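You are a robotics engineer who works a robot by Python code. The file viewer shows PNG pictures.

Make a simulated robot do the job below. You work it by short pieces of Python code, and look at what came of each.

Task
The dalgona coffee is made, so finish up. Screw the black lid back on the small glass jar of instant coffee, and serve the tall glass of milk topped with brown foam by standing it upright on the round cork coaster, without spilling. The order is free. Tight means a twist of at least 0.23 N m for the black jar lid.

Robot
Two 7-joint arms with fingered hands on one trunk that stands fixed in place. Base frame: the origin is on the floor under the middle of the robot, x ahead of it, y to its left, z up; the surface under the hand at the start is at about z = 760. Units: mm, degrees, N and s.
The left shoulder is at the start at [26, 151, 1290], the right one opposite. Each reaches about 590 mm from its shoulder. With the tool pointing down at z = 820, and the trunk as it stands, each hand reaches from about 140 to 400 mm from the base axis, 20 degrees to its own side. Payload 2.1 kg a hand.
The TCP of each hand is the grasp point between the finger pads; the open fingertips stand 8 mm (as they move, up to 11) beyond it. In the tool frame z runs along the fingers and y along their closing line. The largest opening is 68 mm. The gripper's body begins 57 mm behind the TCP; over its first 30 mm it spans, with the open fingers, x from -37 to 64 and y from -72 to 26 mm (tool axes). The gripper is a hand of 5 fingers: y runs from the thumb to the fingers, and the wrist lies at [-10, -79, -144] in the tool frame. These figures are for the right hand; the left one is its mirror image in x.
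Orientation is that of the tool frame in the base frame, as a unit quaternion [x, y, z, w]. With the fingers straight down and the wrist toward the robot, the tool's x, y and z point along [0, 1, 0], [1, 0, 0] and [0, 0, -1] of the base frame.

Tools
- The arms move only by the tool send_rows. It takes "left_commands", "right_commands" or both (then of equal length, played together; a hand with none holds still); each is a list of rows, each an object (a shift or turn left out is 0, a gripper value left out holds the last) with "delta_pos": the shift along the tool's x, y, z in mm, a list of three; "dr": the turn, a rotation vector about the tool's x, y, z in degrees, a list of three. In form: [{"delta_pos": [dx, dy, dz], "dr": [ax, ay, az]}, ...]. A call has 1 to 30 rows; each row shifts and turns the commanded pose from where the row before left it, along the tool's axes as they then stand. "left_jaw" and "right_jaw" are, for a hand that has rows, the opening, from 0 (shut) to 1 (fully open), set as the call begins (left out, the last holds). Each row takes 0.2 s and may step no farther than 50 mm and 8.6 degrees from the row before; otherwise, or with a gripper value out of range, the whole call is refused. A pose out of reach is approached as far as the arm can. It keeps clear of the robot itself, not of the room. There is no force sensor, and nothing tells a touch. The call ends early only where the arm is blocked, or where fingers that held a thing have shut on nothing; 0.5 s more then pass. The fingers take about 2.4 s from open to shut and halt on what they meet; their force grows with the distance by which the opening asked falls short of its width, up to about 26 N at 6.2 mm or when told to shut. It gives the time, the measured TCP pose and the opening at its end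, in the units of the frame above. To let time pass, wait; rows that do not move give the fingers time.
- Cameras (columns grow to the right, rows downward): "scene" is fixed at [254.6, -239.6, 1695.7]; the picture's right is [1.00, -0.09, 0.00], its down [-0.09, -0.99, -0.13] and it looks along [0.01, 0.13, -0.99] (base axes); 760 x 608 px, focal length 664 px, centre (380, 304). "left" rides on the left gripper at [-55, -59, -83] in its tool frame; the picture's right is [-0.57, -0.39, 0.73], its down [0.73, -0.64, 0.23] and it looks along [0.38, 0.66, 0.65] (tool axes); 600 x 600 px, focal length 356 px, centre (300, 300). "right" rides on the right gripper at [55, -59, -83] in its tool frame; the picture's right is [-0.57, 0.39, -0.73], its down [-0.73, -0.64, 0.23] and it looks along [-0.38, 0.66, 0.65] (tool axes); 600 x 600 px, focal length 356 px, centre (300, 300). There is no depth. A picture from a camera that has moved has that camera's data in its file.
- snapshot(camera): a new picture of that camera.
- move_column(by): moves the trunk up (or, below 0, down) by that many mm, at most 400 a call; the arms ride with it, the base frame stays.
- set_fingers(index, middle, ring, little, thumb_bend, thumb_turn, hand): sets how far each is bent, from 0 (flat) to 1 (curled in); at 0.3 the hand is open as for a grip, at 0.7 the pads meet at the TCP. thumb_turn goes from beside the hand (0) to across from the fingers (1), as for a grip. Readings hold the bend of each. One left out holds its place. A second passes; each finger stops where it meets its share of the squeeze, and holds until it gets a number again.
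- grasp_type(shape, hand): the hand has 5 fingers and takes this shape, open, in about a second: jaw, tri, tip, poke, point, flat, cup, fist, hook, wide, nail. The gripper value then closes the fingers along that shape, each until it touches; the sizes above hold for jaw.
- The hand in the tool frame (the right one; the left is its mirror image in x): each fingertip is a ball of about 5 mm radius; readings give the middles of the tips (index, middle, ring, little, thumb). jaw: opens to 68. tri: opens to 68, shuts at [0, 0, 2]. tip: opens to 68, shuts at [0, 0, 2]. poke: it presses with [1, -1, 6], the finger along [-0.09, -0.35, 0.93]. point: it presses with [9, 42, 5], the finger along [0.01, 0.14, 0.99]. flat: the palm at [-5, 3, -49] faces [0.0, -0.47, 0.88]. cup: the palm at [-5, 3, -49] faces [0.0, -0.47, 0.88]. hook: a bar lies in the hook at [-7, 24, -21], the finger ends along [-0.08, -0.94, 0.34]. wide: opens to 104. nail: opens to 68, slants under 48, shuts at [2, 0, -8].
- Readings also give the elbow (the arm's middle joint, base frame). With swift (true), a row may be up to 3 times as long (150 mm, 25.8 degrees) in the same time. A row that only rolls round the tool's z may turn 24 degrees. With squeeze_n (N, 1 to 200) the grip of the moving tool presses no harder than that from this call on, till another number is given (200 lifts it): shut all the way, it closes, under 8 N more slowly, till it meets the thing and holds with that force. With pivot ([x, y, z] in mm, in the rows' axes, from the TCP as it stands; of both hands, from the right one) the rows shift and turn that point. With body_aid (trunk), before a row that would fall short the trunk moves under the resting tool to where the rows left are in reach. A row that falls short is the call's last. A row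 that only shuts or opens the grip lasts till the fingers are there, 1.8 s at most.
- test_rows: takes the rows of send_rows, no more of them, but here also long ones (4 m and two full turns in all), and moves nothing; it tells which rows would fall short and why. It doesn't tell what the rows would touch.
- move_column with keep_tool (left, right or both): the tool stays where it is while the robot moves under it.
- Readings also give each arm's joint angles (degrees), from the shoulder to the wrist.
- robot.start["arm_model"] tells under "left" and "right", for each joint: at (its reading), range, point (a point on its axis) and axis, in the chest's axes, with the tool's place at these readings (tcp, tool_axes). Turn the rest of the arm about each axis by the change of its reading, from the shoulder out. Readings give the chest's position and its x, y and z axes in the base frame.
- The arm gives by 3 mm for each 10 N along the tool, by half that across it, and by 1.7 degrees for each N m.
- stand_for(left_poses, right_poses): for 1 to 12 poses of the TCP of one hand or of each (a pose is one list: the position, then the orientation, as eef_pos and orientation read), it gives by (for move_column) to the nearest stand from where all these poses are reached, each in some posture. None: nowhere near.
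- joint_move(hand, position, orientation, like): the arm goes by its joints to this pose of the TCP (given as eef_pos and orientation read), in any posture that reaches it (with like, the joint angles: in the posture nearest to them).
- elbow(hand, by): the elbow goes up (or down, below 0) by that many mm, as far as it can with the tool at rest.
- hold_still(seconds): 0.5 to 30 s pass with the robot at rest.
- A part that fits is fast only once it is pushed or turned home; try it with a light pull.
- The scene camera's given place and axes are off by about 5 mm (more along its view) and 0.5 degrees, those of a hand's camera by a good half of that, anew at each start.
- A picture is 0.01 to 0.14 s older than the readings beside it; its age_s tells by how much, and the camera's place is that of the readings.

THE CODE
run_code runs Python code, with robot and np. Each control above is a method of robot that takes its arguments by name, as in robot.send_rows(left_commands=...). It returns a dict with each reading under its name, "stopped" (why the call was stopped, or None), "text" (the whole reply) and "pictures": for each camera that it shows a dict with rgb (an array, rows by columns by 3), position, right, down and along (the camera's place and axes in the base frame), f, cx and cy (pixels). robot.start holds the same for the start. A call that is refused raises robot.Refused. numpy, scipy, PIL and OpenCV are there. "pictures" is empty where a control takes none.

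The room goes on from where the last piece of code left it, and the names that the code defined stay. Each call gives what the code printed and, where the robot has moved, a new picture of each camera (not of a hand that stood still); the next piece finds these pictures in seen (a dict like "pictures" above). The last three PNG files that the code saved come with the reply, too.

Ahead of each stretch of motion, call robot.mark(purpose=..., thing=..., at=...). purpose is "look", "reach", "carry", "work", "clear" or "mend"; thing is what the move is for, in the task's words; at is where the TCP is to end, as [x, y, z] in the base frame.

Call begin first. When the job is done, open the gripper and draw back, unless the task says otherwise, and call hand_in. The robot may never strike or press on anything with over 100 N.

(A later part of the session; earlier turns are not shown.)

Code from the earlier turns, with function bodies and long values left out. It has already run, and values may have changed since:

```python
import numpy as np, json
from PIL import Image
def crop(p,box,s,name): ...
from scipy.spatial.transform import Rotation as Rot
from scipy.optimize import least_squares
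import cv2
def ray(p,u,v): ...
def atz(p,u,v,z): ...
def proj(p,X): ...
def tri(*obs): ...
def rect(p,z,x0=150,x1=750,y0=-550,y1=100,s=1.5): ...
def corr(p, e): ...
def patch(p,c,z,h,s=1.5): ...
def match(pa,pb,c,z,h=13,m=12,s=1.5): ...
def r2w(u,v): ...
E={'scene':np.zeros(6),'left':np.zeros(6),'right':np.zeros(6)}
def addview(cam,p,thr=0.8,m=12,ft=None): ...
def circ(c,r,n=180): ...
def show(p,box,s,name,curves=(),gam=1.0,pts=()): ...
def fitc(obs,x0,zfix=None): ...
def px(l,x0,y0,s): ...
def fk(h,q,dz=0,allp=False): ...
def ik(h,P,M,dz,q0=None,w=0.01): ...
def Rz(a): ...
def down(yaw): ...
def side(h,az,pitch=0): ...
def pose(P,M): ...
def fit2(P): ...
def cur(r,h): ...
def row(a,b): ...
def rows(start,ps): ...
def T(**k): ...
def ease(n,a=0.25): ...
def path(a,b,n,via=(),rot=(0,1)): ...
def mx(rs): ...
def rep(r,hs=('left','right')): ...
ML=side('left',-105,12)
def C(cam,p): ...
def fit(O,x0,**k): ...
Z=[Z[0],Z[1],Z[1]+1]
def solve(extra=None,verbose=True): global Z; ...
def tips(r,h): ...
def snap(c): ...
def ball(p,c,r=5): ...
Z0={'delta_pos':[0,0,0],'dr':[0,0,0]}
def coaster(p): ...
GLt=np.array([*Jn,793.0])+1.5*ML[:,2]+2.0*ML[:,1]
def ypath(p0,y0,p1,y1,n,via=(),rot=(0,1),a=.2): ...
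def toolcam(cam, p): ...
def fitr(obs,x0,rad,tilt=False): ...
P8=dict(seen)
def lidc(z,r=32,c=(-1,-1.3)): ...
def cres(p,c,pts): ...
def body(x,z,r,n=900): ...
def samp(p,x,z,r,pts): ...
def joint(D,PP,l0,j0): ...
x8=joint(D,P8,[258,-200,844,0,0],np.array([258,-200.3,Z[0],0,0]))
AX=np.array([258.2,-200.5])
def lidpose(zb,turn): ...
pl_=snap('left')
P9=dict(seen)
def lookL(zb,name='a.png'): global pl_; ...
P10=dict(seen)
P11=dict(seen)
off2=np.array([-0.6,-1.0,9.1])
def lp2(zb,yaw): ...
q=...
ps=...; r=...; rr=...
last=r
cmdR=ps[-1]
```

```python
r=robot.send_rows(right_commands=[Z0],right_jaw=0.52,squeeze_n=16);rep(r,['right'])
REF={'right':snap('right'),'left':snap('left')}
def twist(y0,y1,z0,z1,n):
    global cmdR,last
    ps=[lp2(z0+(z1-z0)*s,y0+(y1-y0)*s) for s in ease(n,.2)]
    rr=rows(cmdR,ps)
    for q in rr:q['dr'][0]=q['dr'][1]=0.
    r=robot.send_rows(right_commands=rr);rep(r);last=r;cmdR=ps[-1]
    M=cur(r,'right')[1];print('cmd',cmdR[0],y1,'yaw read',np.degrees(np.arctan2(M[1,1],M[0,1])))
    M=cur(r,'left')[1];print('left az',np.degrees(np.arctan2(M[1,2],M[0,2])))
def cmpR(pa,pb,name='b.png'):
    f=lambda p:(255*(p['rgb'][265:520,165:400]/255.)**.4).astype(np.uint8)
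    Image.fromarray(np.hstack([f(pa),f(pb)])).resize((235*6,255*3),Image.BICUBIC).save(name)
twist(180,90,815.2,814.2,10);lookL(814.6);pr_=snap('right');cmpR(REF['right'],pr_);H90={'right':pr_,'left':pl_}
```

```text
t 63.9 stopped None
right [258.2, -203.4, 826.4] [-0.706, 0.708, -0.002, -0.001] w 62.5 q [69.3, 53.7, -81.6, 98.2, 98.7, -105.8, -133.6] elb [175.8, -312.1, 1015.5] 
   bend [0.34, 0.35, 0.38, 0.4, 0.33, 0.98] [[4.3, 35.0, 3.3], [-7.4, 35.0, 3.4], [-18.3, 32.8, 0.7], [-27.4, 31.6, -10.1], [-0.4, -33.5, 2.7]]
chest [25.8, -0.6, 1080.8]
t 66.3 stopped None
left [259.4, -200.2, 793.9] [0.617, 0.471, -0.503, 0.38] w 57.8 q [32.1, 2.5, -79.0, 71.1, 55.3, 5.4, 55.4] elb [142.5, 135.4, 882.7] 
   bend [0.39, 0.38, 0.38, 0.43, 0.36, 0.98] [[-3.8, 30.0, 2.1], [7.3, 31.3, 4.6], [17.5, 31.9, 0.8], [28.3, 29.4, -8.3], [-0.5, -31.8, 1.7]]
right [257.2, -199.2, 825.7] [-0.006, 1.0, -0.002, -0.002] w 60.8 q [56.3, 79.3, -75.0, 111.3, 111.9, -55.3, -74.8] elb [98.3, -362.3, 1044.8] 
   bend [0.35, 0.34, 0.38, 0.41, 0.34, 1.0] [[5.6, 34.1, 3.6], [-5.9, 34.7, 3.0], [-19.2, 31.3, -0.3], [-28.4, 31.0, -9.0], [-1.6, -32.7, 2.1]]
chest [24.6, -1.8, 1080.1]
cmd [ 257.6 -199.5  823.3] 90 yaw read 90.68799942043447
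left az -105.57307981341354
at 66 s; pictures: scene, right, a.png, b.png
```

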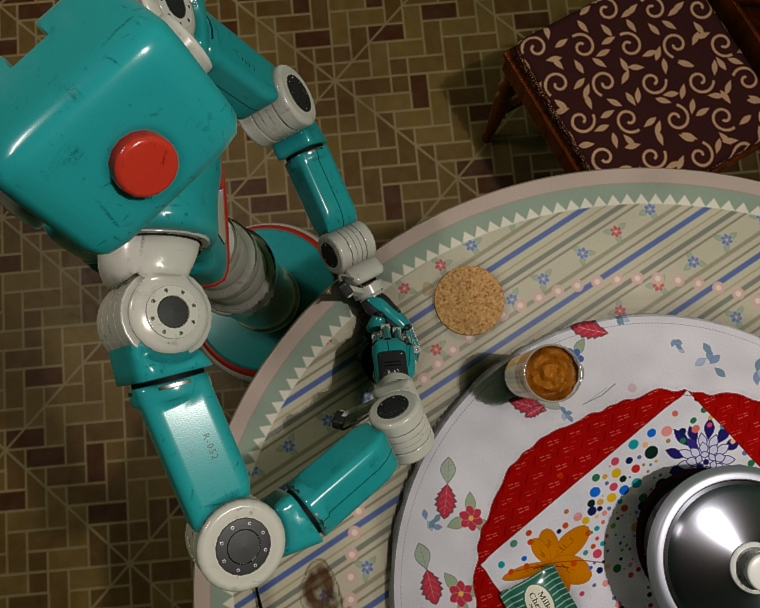

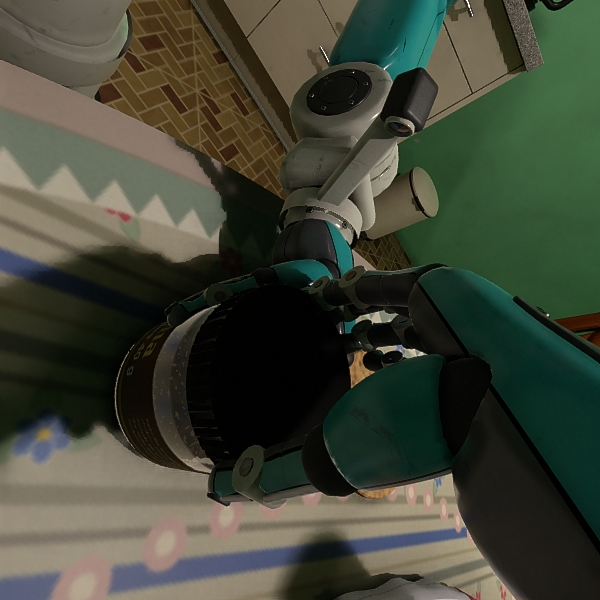

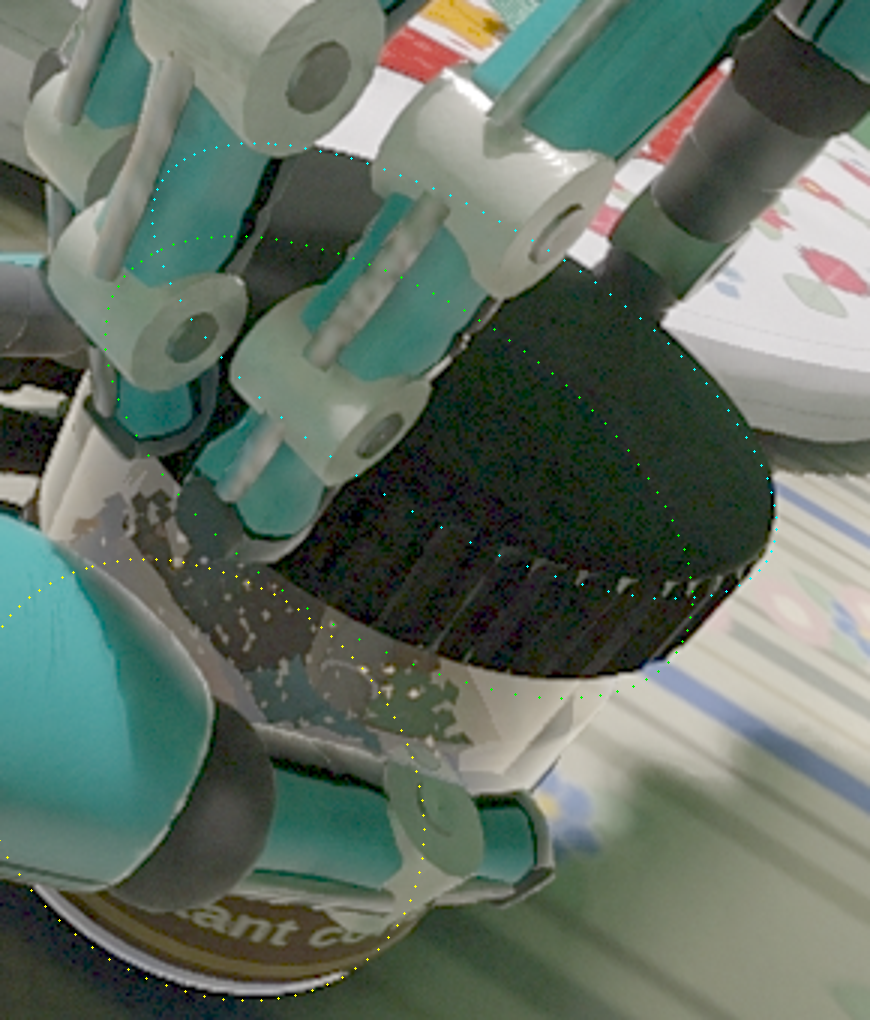

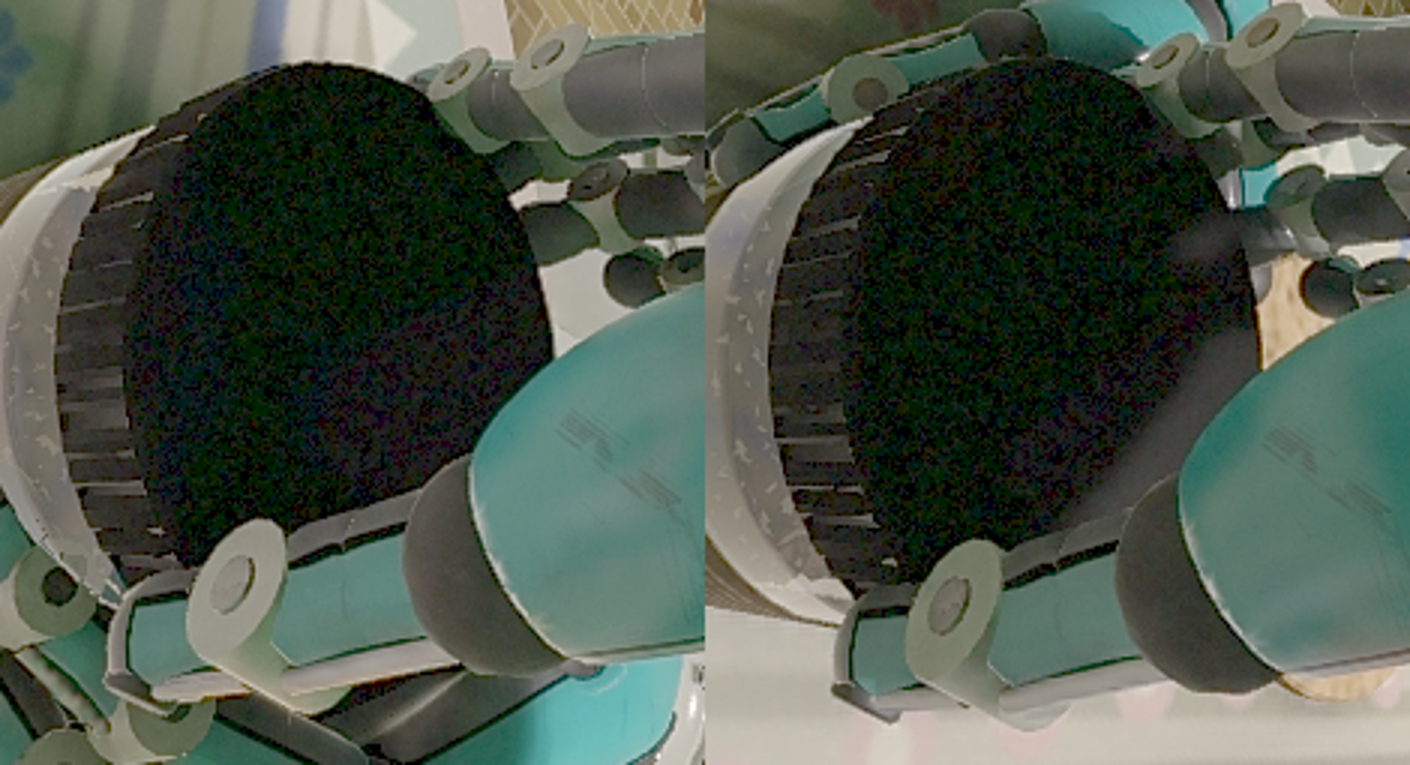

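```python
def azq(q,col): 
    M=Rot.from_quat(q).as_matrix();return np.degrees(np.arctan2(M[1,col],M[0,col]))
for q in([0.616,0.473,-0.5,0.383],[0.615,0.473,-0.5,0.384],[0.615,0.473,-0.501,0.383],last['left_orientation']):
    print(azq(q,2),np.degrees((Rot.from_quat(q)*Rot.from_quat([0.6155,0.473,-0.5,0.3835]).inv()).as_rotvec()))
def camM(p): 
    U,_,Vt=np.linalg.svd(np.stack([p['right'],p['down'],p['along']],1));return U@Vt
for p in(P9['left'],P10['left'],P11['left'],REF['left'],H90['left']):
    print(np.degrees(Rot.from_matrix(camM(p)@camM(P8['left']).T).as_rotvec()),p['position'])
def unwrap(p,cam,c,a0,a1,z0,z1,r,s=10):
    A,Zs=np.meshgrid(np.radians(np.arange(a0,a1,1/s)),np.arange(z1,z0,-.1))
    P=np.stack([c[0]+r*np.cos(A.ravel()),c[1]+r*np.sin(A.ravel()),Zs.ravel()],1);uv=proj(cam,P).astype(np.float32)-.5
    im=cv2.remap(p['rgb'],uv[:,0].reshape(A.shape),uv[:,1].reshape(A.shape),cv2.INTER_CUBIC)
    return (255*(im/255.)**.4).astype(np.uint8)
Lx=corr(P8['left'],E['left']+x8[13:19])
def strips(ps,name='a.png'):
    A=[np.clip(unwrap(p,Lx,AX,90,190,814,830,32).astype(int)*2.2,0,255).astype(np.uint8) for p in ps]+[unwrap(p,Lx,[257.5,-201],90,190,759,775,30.5) for p in ps]
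    Image.fromarray(np.vstack(A)).save(name)
strips([P11['left'],REF['left'],H90['left']])
```

```text
-105.02877137356738 [ 0.06 -0.   -0.06]
-104.91164797199737 [-0.06  0.    0.06]
-105.0390447343965 [-0.04  0.13 -0.05]
-105.57307981341354 [ 0.04  0.23 -0.55]
[ 0.08  0.08 -0.04] [ 218.7 -117.6  863.5]
[ 0.04  0.12 -0.15] [ 218.8 -117.4  863.7]
[ 0.04  0.06 -0.15] [ 218.5 -117.6  863.8]
[ 0.04  0.06 -0.09] [ 218.4 -117.1  863.5]
[ 0.02  0.16 -0.61] [ 220.  -115.8  864.6]
at 66 s; pictures: a.png
```

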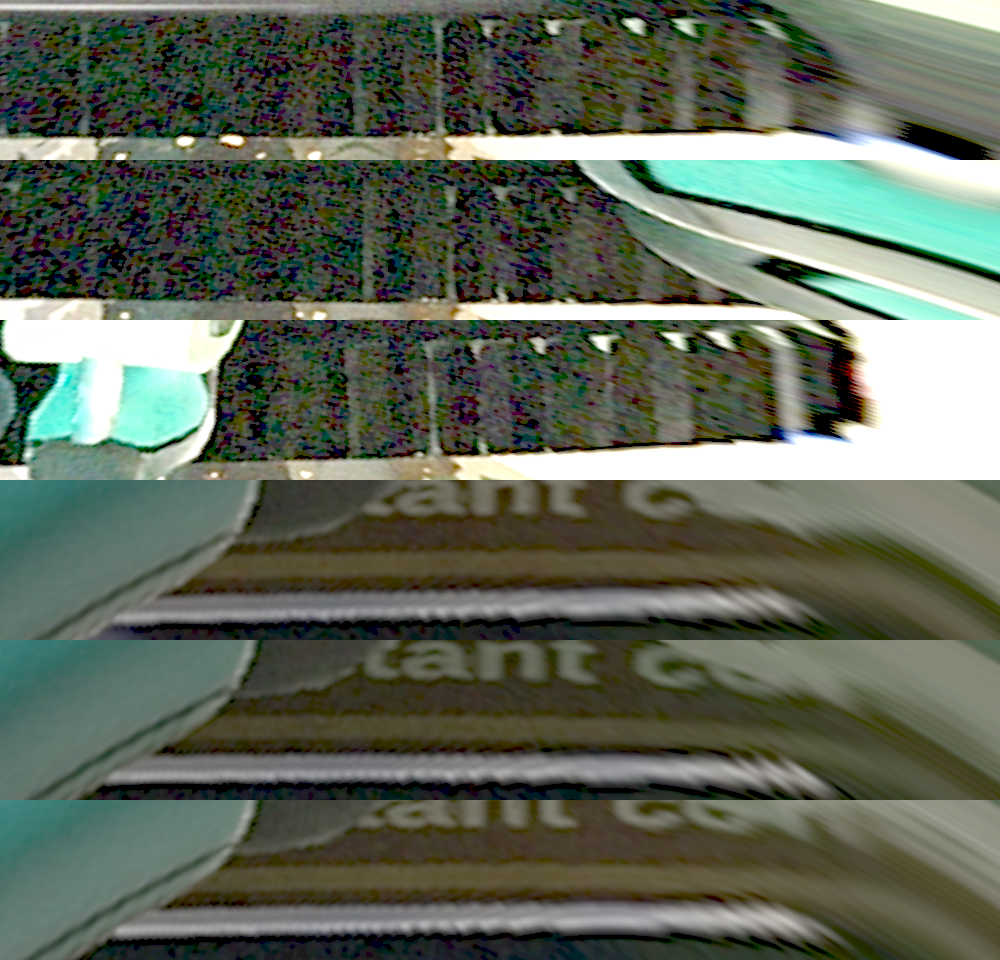

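```python
twist(90,70,814.2,814.2,5);lookL(814.6,'c.png');pr_=snap('right');cmpR(H90['right'],pr_);H70={'right':pr_,'left':pl_}
print(np.degrees(Rot.from_matrix(camM(pl_)@camM(P8['left']).T).as_rotvec()),pl_['position'])
strips([REF['left'],H90['left'],H70['left']])
```

```text
t 67.7 stopped None
left [258.3, -199.6, 794.7] [0.619, 0.467, -0.505, 0.379] w 57.9 q [32.9, 2.7, -79.8, 71.3, 55.5, 5.5, 56.0] elb [147.4, 134.1, 887.3] 
   bend [0.39, 0.38, 0.37, 0.41, 0.36, 1.0] [[-3.0, 29.1, 3.2], [8.6, 32.2, 3.0], [17.2, 33.8, 1.8], [28.9, 29.7, -9.2], [1.9, -32.0, 1.9]]
right [258.3, -199.9, 824.6] [0.162, 0.987, 0.0, 0.0] w 60.5 q [53.3, 85.1, -76.1, 119.0, 103.9, -39.8, -53.9] elb [79.0, -368.0, 1052.7] 
   bend [0.35, 0.34, 0.39, 0.41, 0.35, 1.0] [[5.2, 34.9, 3.1], [-5.9, 34.7, 3.0], [-16.7, 32.0, 0.2], [-28.4, 31.0, -9.0], [-1.6, -32.7, 2.1]]
chest [24.6, -2.1, 1080.1]
cmd [ 257.98 -199.36  823.3 ] 70 yaw read 71.35787857911964
left az -106.0794941587311
[ 0.05  0.17 -1.06] [ 221.1 -118.   865.2]
at 68 s; pictures: scene, right, c.png, b.png, a.png
```

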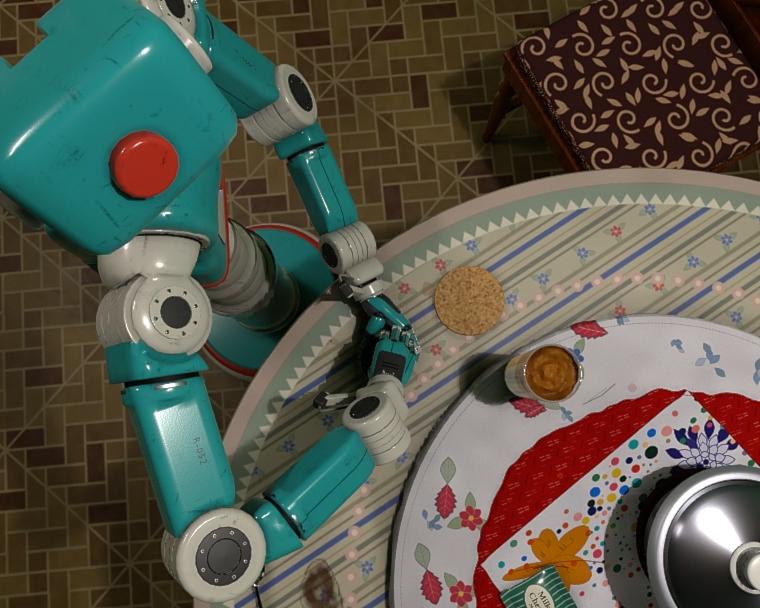

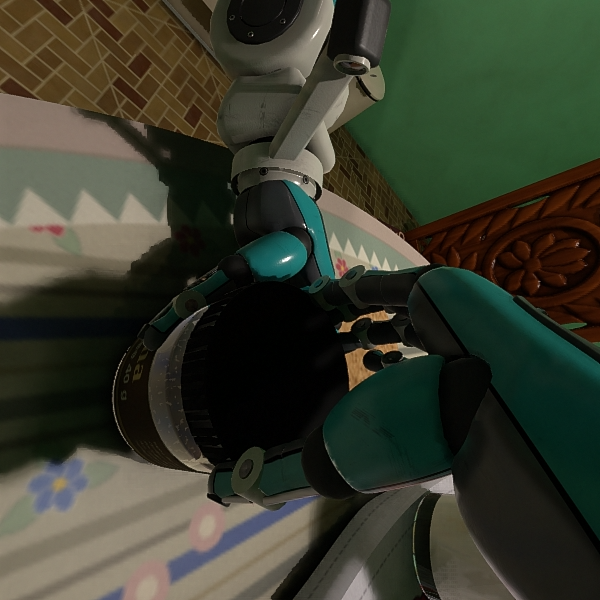

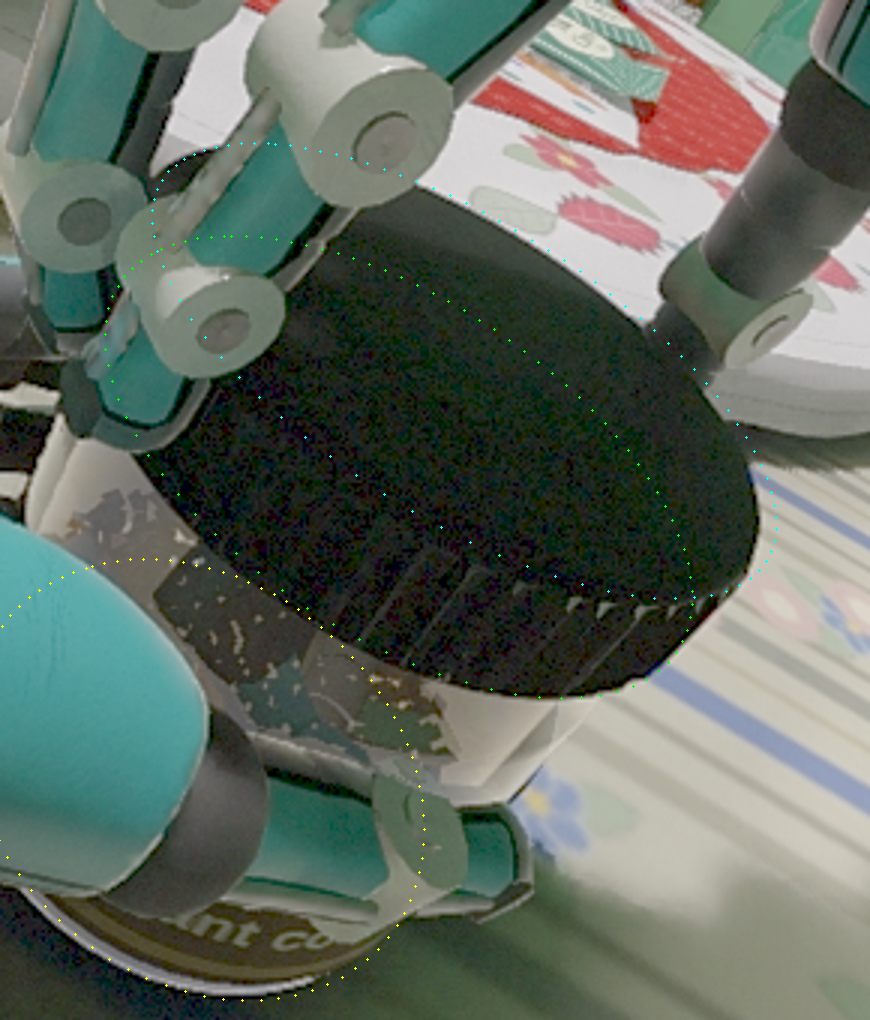

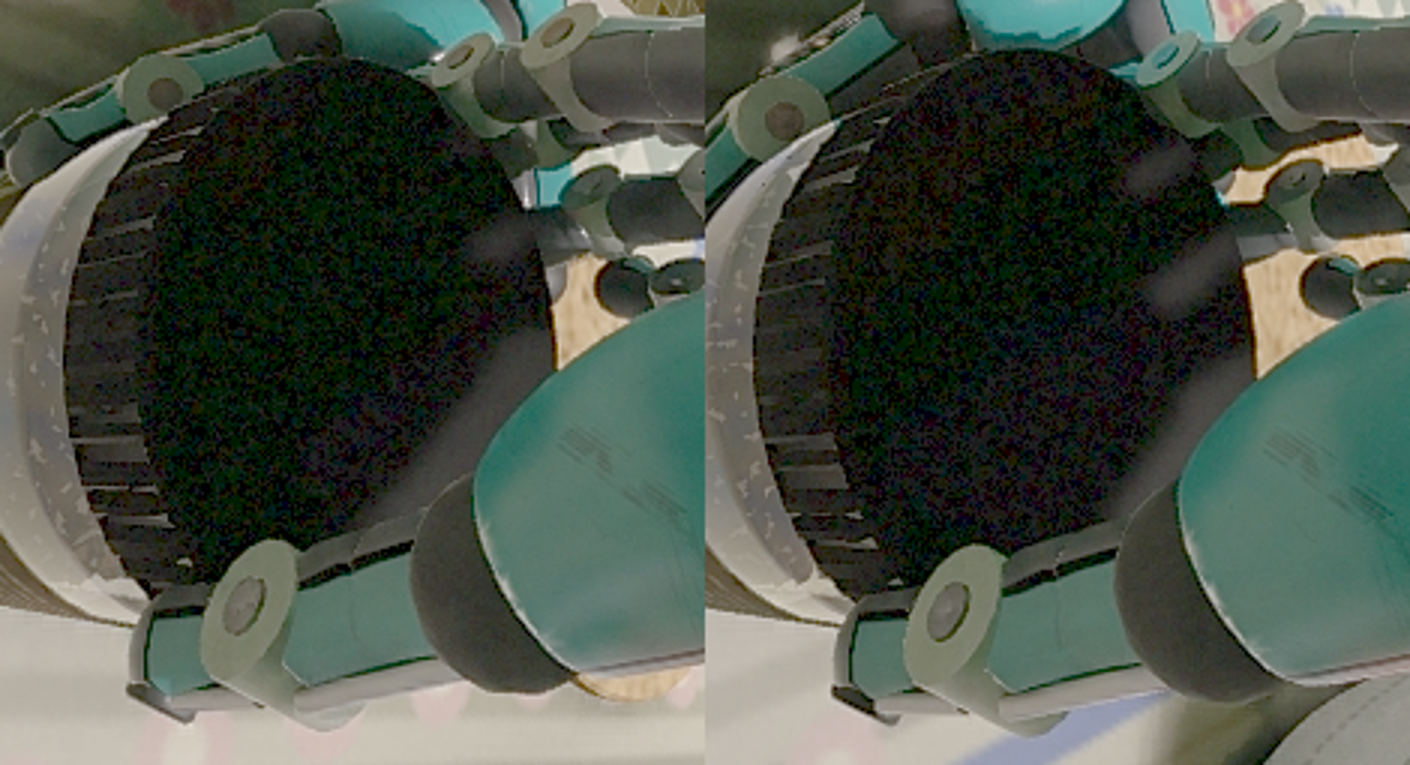

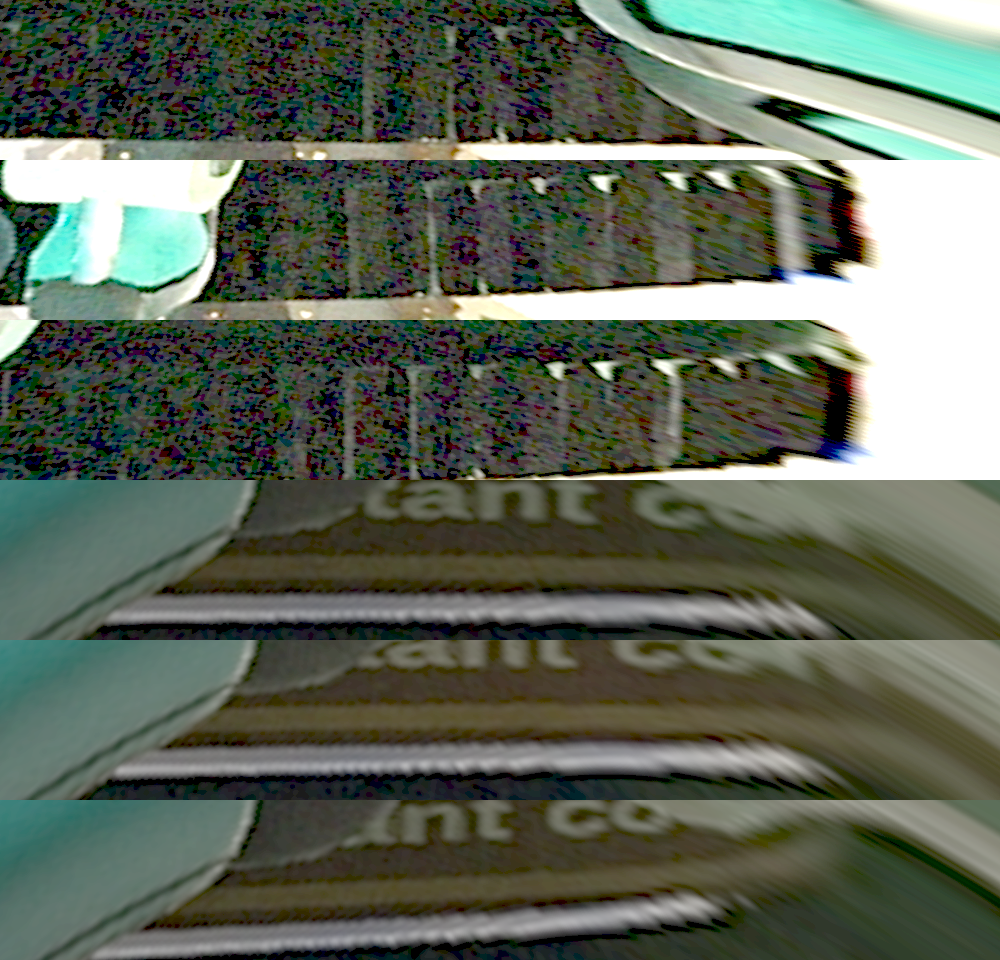

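```python
robot.mark(purpose='clear',thing='small glass jar of instant coffee',at=[270,20,880])
r=robot.send_rows(left_commands=[Z0],left_jaw=0.88);rep(r);last=r
b=(GLt,ML);PK=np.array([270.,20,880])
pl=path(b,(PK,side('left',-95,20)),17,via=[GLt-50*ML[:,2]+[0,0,2],GLt-110*ML[:,2]+[-5,0,16]])
lr=rows(b,pl)
a=cmdR;JB=np.array([357.8,-320.0]);Mb=down(76);GB_=np.array([*JB,815.2+28.1])-Mb@off2;d=GB_-a[0];d[2]=0
pr=[a]*4+ypath(a[0],70,GB_+[0,0,6],76,13,via=[a[0]+[0,0,14],a[0]+.18*d+[0,0,40],a[0]+.6*d+[0,0,49],a[0]+.96*d+[0,0,42]])
rr=rows(a,pr);print(mx(lr),mx(rr),GB_);t=T(left_commands=lr,right_commands=rr);print(t)
if t.startswith('every'):
    robot.mark(purpose='carry',thing='small glass jar of instant coffee',at=[float(v) for v in GB_])
    r=robot.send_rows(left_commands=lr,right_commands=rr);rep(r);last=r;cmdR=pr[-1];cmdL=pl[-1]
```

```text
t 69.2 stopped None
left [258.9, -201.1, 792.9] [0.616, 0.473, -0.501, 0.383] w 91.9 q [31.1, 2.2, -77.9, 71.1, 54.9, 5.1, 54.5] elb [141.1, 133.8, 882.3] 
   bend [0.19, 0.2, 0.18, 0.13, 0.0, 1.0] [[-3.6, 49.6, -5.5], [6.6, 49.1, -3.8], [19.1, 50.3, -7.1], [27.9, 44.8, -19.5], [0.1, -50.1, -4.5]]
right [259.2, -199.2, 826.0] [0.171, 0.985, 0.0, 0.003] w 60.7 q [53.2, 85.2, -76.2, 119.1, 103.3, -39.0, -52.9] elb [79.0, -368.0, 1052.7] 
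   bend [0.34, 0.34, 0.38, 0.41, 0.35, 0.99] [[5.2, 34.9, 3.1], [-7.1, 35.5, 3.1], [-18.3, 32.7, 0.4], [-28.4, 31.0, -9.0], [-1.3, -32.7, 2.4]]
chest [24.7, -2.2, 1080.1]
(np.float64(17.875528844585894), np.float64(0.9436178439912415)) (np.float64(18.608882608865915), np.float64(0.5485232067510654)) [ 357.46 -318.88  852.4 ]
every row is in reach
t 73.7 stopped None
left [270.2, 20.2, 878.8] [0.602, 0.556, -0.423, 0.387] w 93.3 q [4.4, 51.4, -34.9, 130.0, 53.9, -19.1, 62.1] elb [61.2, 313.5, 931.5] 
   bend [0.19, 0.2, 0.17, 0.08, 0.0, 1.0] [[-3.6, 49.6, -5.5], [6.6, 49.1, -3.8], [19.1, 51.6, -7.4], [30.1, 48.0, -20.9], [-0.2, -50.5, -6.5]]
right [359.8, -320.5, 860.5] [0.122, 0.993, -0.002, 0.0] w 61.9 q [68.3, 62.4, -64.4, 53.4, 116.6, -82.9, -91.7] elb [153.6, -333.7, 1034.1] 
   bend [0.34, 0.34, 0.38, 0.41, 0.34, 0.99] [[4.5, 35.3, 3.2], [-8.6, 34.9, 3.1], [-19.5, 31.1, 0.1], [-28.4, 31.0, -9.0], [-0.2, -33.0, 2.6]]
chest [27.0, -2.6, 1081.5]
at 74 s; pictures: scene, right, left
```

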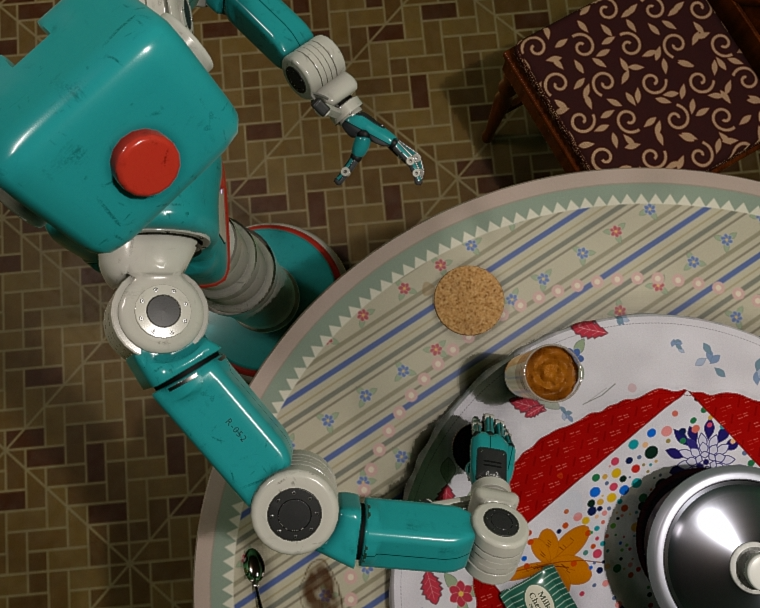

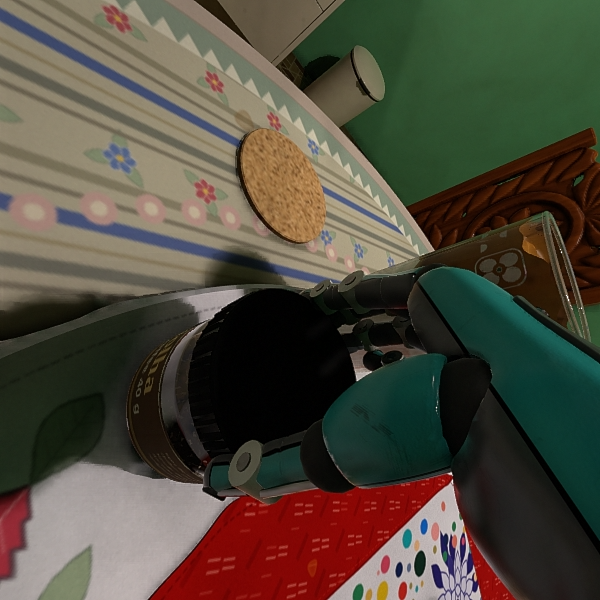

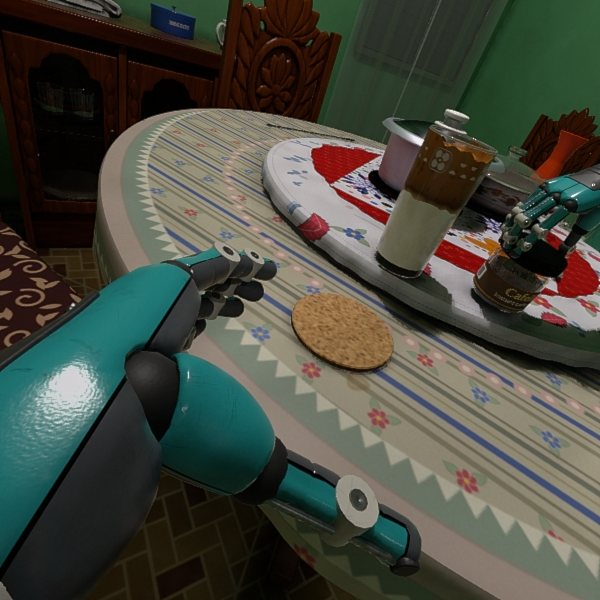

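```python
P12=dict(seen);print(addview('left',P12['left'],m=5,thr=.8,ft=[0]),addview('right',P12['right'],m=5,thr=.8,ft=[0]));solve(verbose=False)
Rc_,Lc_=C('right',P12['right']),C('left',P12['left'])
cs=[circ([*JB,Z[1]+8+1.5],30.1),circ([*JB,Z[1]+8+68],32),circ([*JB,Z[1]+8+56],32)]
show(Rc_,(110,270,370,510),4,'a.png',cs,.4);show(Lc_,(460,210,590,325),8,'b.png',cs,.5)
show(Lc_,(280,100,510,380),4,'c.png',[circ([449,-235.8,929.4],34.3),circ([449,-235.8,787],29),circ(coaster(P12['scene'])[0],50)],.7)
```

```text
15 8
{'scene': array([-6.12,  0.21,  0.02,  0.06, -0.1 , -0.21]), 'left': array([-0.83, -1.54, -4.05, -0.04,  0.18,  0.1 ]), 'right': array([-0.69, -2.99, -3.  ,  0.18, -0.03, -0.06])} [758.69 786.72 788.47] 
sd [2.16 1.63 2.03 0.1  0.13 0.09 0.82 0.91 0.9  0.07 0.09 0.08 0.83 0.73
 0.84 0.09 0.07 0.08 1.05 1.01 1.02] rms 0.5462167117172002 max 4.657417486377915
at 74 s; pictures: a.png, b.png, c.png
```

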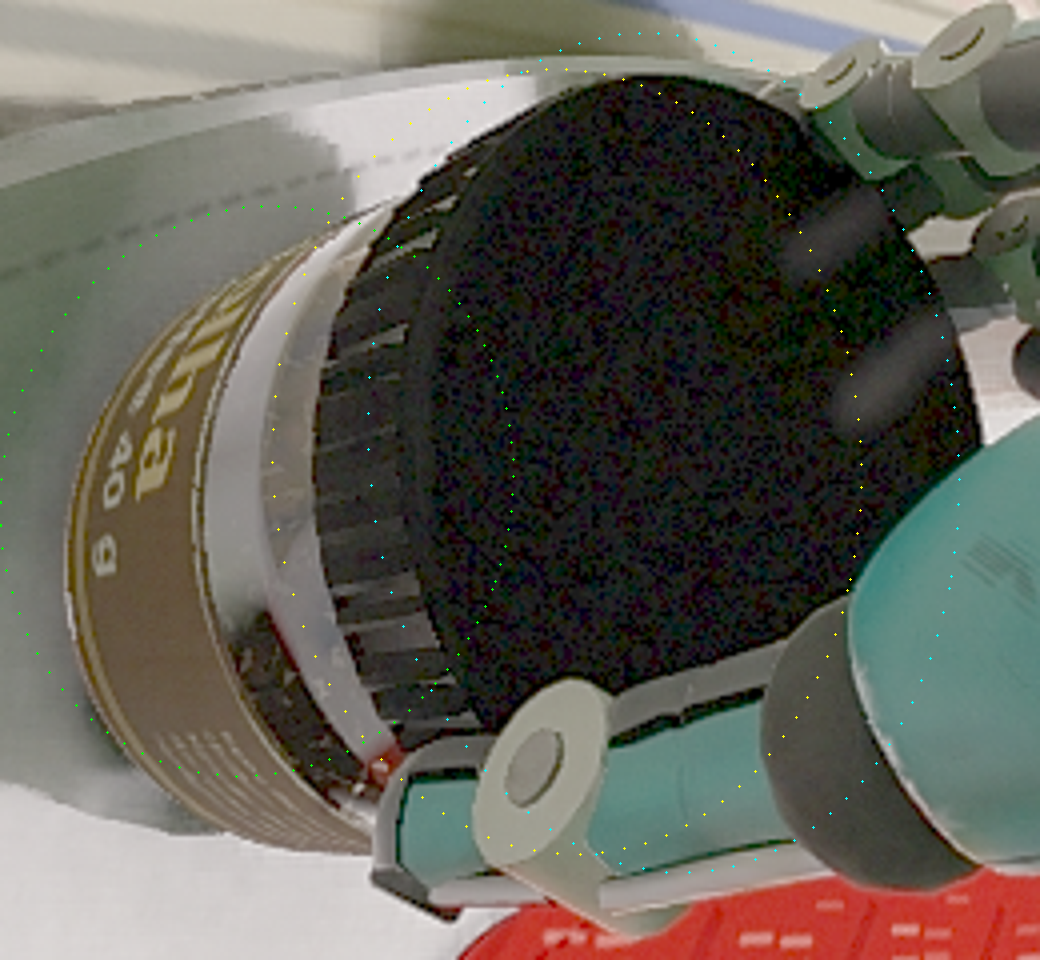

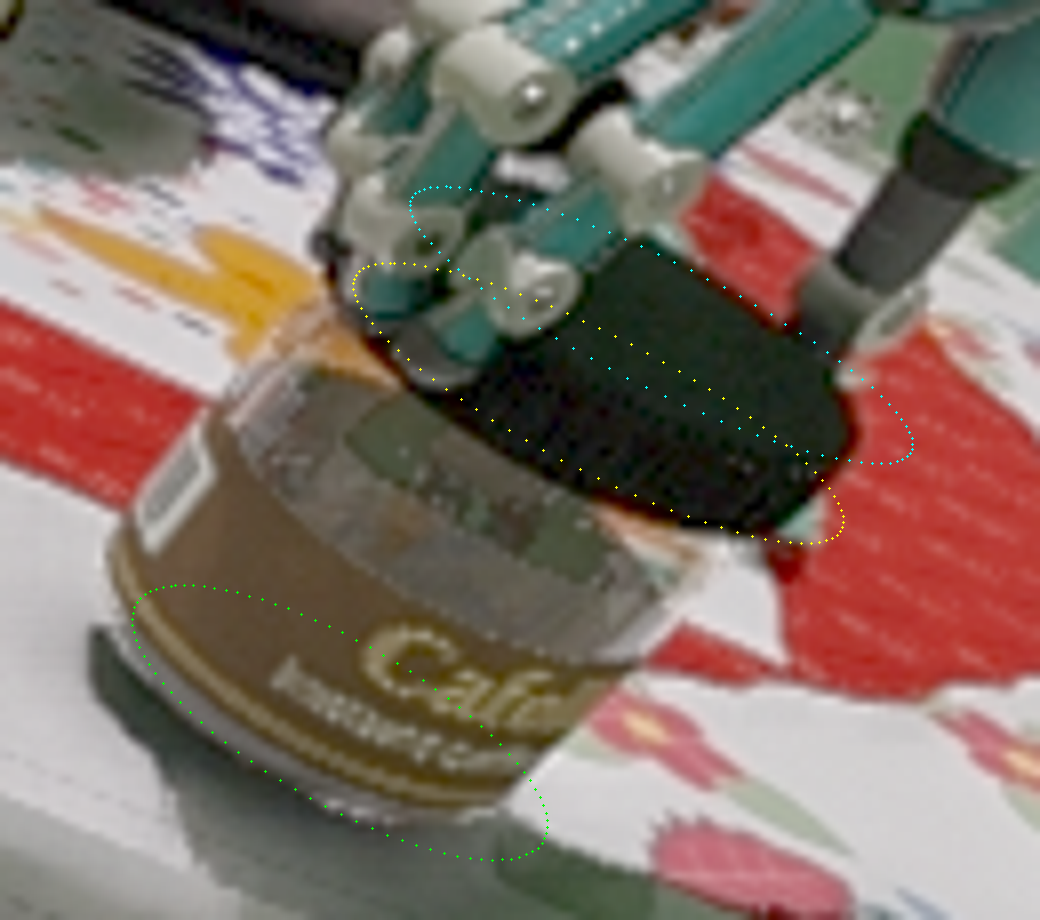

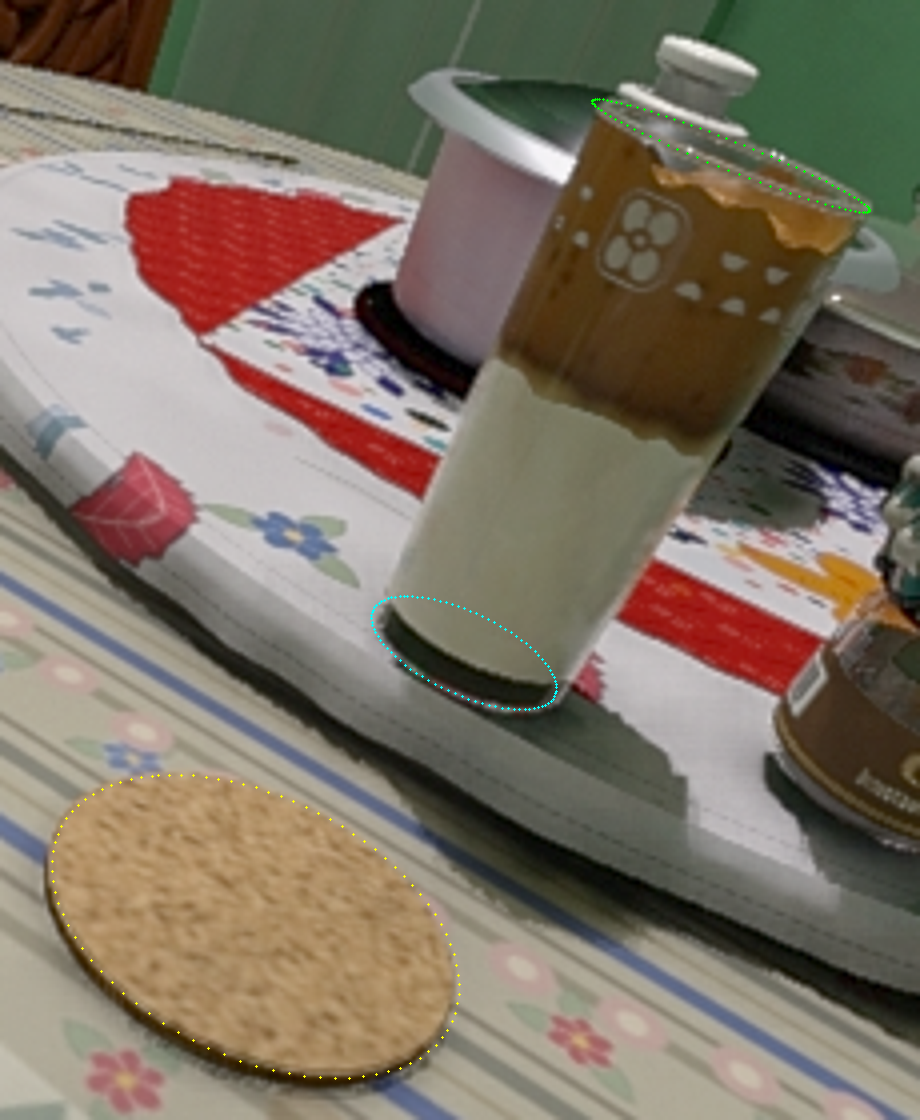

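```python
Dt=px([(400,450),(415,300),(470,190),(560,105),(660,74),(770,102),(910,238),(960,340),(984,440),(418,590),(460,690)],110,270,4)
Db=px([(313,460),(328,345),(372,245),(325,570),(360,680),(395,742)],110,270,4)
Dj=px([(64,560),(80,450),(130,360),(200,297),(75,650),(110,740),(170,800)],110,270,4)
Lj=px([(112,625),(180,710),(290,785),(400,820),(475,820)],460,210,8);Lb=px([(400,385),(500,450),(620,505),(740,536),(775,525)],460,210,8)
def res(x):
    R_=corr(Rc_,np.r_[x[5:8],0,0,0])
    return np.r_[samp(R_,x,67.3,32.1,Dt),samp(R_,x,55,31.9,Db),samp(R_,x,1.5,30.1,Dj),samp(Lc_,x,1.5,30.1,Lj),samp(Lc_,x,55,31.9,Lb),x[5:8]/1.5]
s=least_squares(res,[360,-322,795,0,0,0,0,0.]);print(s.x,s.fun.std());xj=s.x
GLS=np.array([448.6,-235.9])
CH0=np.array(last['chest position']);CA=np.array(last['chest axes']).T
for pit in(0,12,20):
  for az,az2 in((15,45),(25,50),(35,55),(45,60)):
    q,e=ik('right',np.array([*GLS,885]),side('right',az,pit),0,[10,50,-30,110,50,0,0]);q2,e2=ik('right',np.array([386,-123,862]),side('right',az2,pit),0,q)
    print(pit,az,az2,q.round(),round(e,1),q2.round(),round(e2,1),fk('right',q,0,True)[2][3].round())
```

```text
[ 366.87 -322.88  794.67   -2.6    -3.47    0.42    0.12    0.62] 0.603674439521414
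0 15 45 [ 12.  25. -14.  95. 121.  37.  -7.] 0.0 [ -1.  29. -21. 106. 107.  18.   6.] 0.0 [  90. -238.  883.]
0 25 50 [ 12.  36. -19.  94. 123.  30.   4.] 0.0 [  2.  36. -27. 105. 101.  19.  20.] 0.0 [  89. -272.  902.]
0 35 55 [ 11.  14.  11.  90.  62. -12.  42.] 0.0 [ -3.   7.   5. 102.  87. -22.  12.] 0.0 [  87. -210.  872.]
0 45 60 [ 18.  49. -29.  84.  75.  14.  66.] 0.0 [  7.  42. -30. 100.  67.  13.  61.] 0.0 [  99. -309.  937.]
12 15 45 [ 16.  34. -21. 102. 145.  50. -25.] 0.0 [  4.  39. -30. 114. 142.  32. -24.] 0.0 [ 100. -266.  901.]
12 25 50 [ 20.  49. -33. 101. 148.  42. -12.] 0.0 [ 10.  48. -38. 113. 138.  30. -11.] 0.0 [ 102. -307.  936.]
12 35 55 [ 13.   8.  18.  98.  35. -30.  54.] 0.0 [ -3.   7.   6. 111.  51. -30.  40.] 0.0 [  96. -191.  870.]
12 45 60 [ 12.  28.   5.  92.  57. -22.  53.] 0.0 [ -1.  22.  -3. 108.  57. -22.  47.] 0.0 [  90. -256.  892.]
20 15 45 [ 18.  35. -21. 105. 156.  56. -39.] 0.0 [  6.  40. -29. 118. 157.  39. -42.] 0.0 [ 106. -269.  904.]
20 25 50 [ 18.  -7.  25. 104.   9. -40.  57.] 0.0 [ -2.  -1.   8. 117.  30. -40.  49.] 0.0 [ 113. -136.  872.]
20 35 55 [ 15.   9.  17. 101.  25. -40.  60.] 0.0 [ -1.   4.   7. 115.  38. -40.  46.] 0.0 [ 102. -193.  872.]
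20 45 60 [ 14.  27.   7.  95.  45. -33.  59.] 0.0 [ -0.  20.  -1. 113.  42. -33.  56.] 0.0 [  96. -252.  891.]
at 74 s; pictures: none, as the robot has not moved
```

```python
a=cmdR;Tl=Rot.from_rotvec(np.radians([2.4,3.2,0])).as_matrix()
ps=path(a,(a[0]+[-3.5,0,-3.5],Tl@a[1]),3);ps+=[(ps[-1][0]+[0,0,-v],ps[-1][1]) for v in(2.3,4,5)]
rr=rows(a,ps);t=T(right_commands=rr);print(t)
if t.startswith('every'):
    r=robot.send_rows(right_commands=rr);rep(r,['right']);cmdR=ps[-1]
    pa=snap('left')
    robot.mark(purpose='clear',thing='small glass jar of instant coffee',at=[float(v) for v in cmdR[0]])
    r=robot.send_rows(right_commands=[Z0],right_jaw=0.8);rep(r,['right']);last=r
    pb=snap('left')
    Image.fromarray(np.hstack([pa['rgb'][200:330,460:590],pb['rgb'][200:330,460:590]])).resize((1560,780),Image.BICUBIC).save('a.png')
```

```text
every row is in reach
t 75.3 stopped None
right [356.9, -319.5, 853.2] [0.122, 0.992, 0.015, -0.027] w 62.3 q [68.8, 58.4, -64.5, 44.9, 117.0, -87.2, -94.4] elb [168.3, -323.5, 1030.6] 
   bend [0.34, 0.34, 0.38, 0.41, 0.34, 0.99] [[4.5, 35.3, 3.2], [-8.6, 34.9, 3.1], [-19.5, 31.1, 0.1], [-28.4, 31.0, -9.0], [-0.2, -33.0, 2.6]]
chest [26.7, -2.3, 1081.5]
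t 77.2 stopped None
right [356.5, -319.3, 851.5] [0.124, 0.992, 0.013, -0.028] w 78.8 q [68.5, 58.7, -64.5, 45.7, 117.0, -86.8, -94.1] elb [165.6, -326.7, 1028.1] 
   bend [0.23, 0.24, 0.23, 0.17, 0.0, 1.0] [[3.6, 44.5, -0.9], [-7.7, 45.6, -0.5], [-18.5, 45.7, -4.7], [-27.2, 43.8, -16.5], [0.0, -45.8, -3.4]]
chest [26.9, -2.4, 1081.5]
at 77 s; pictures: scene, right, a.png
```

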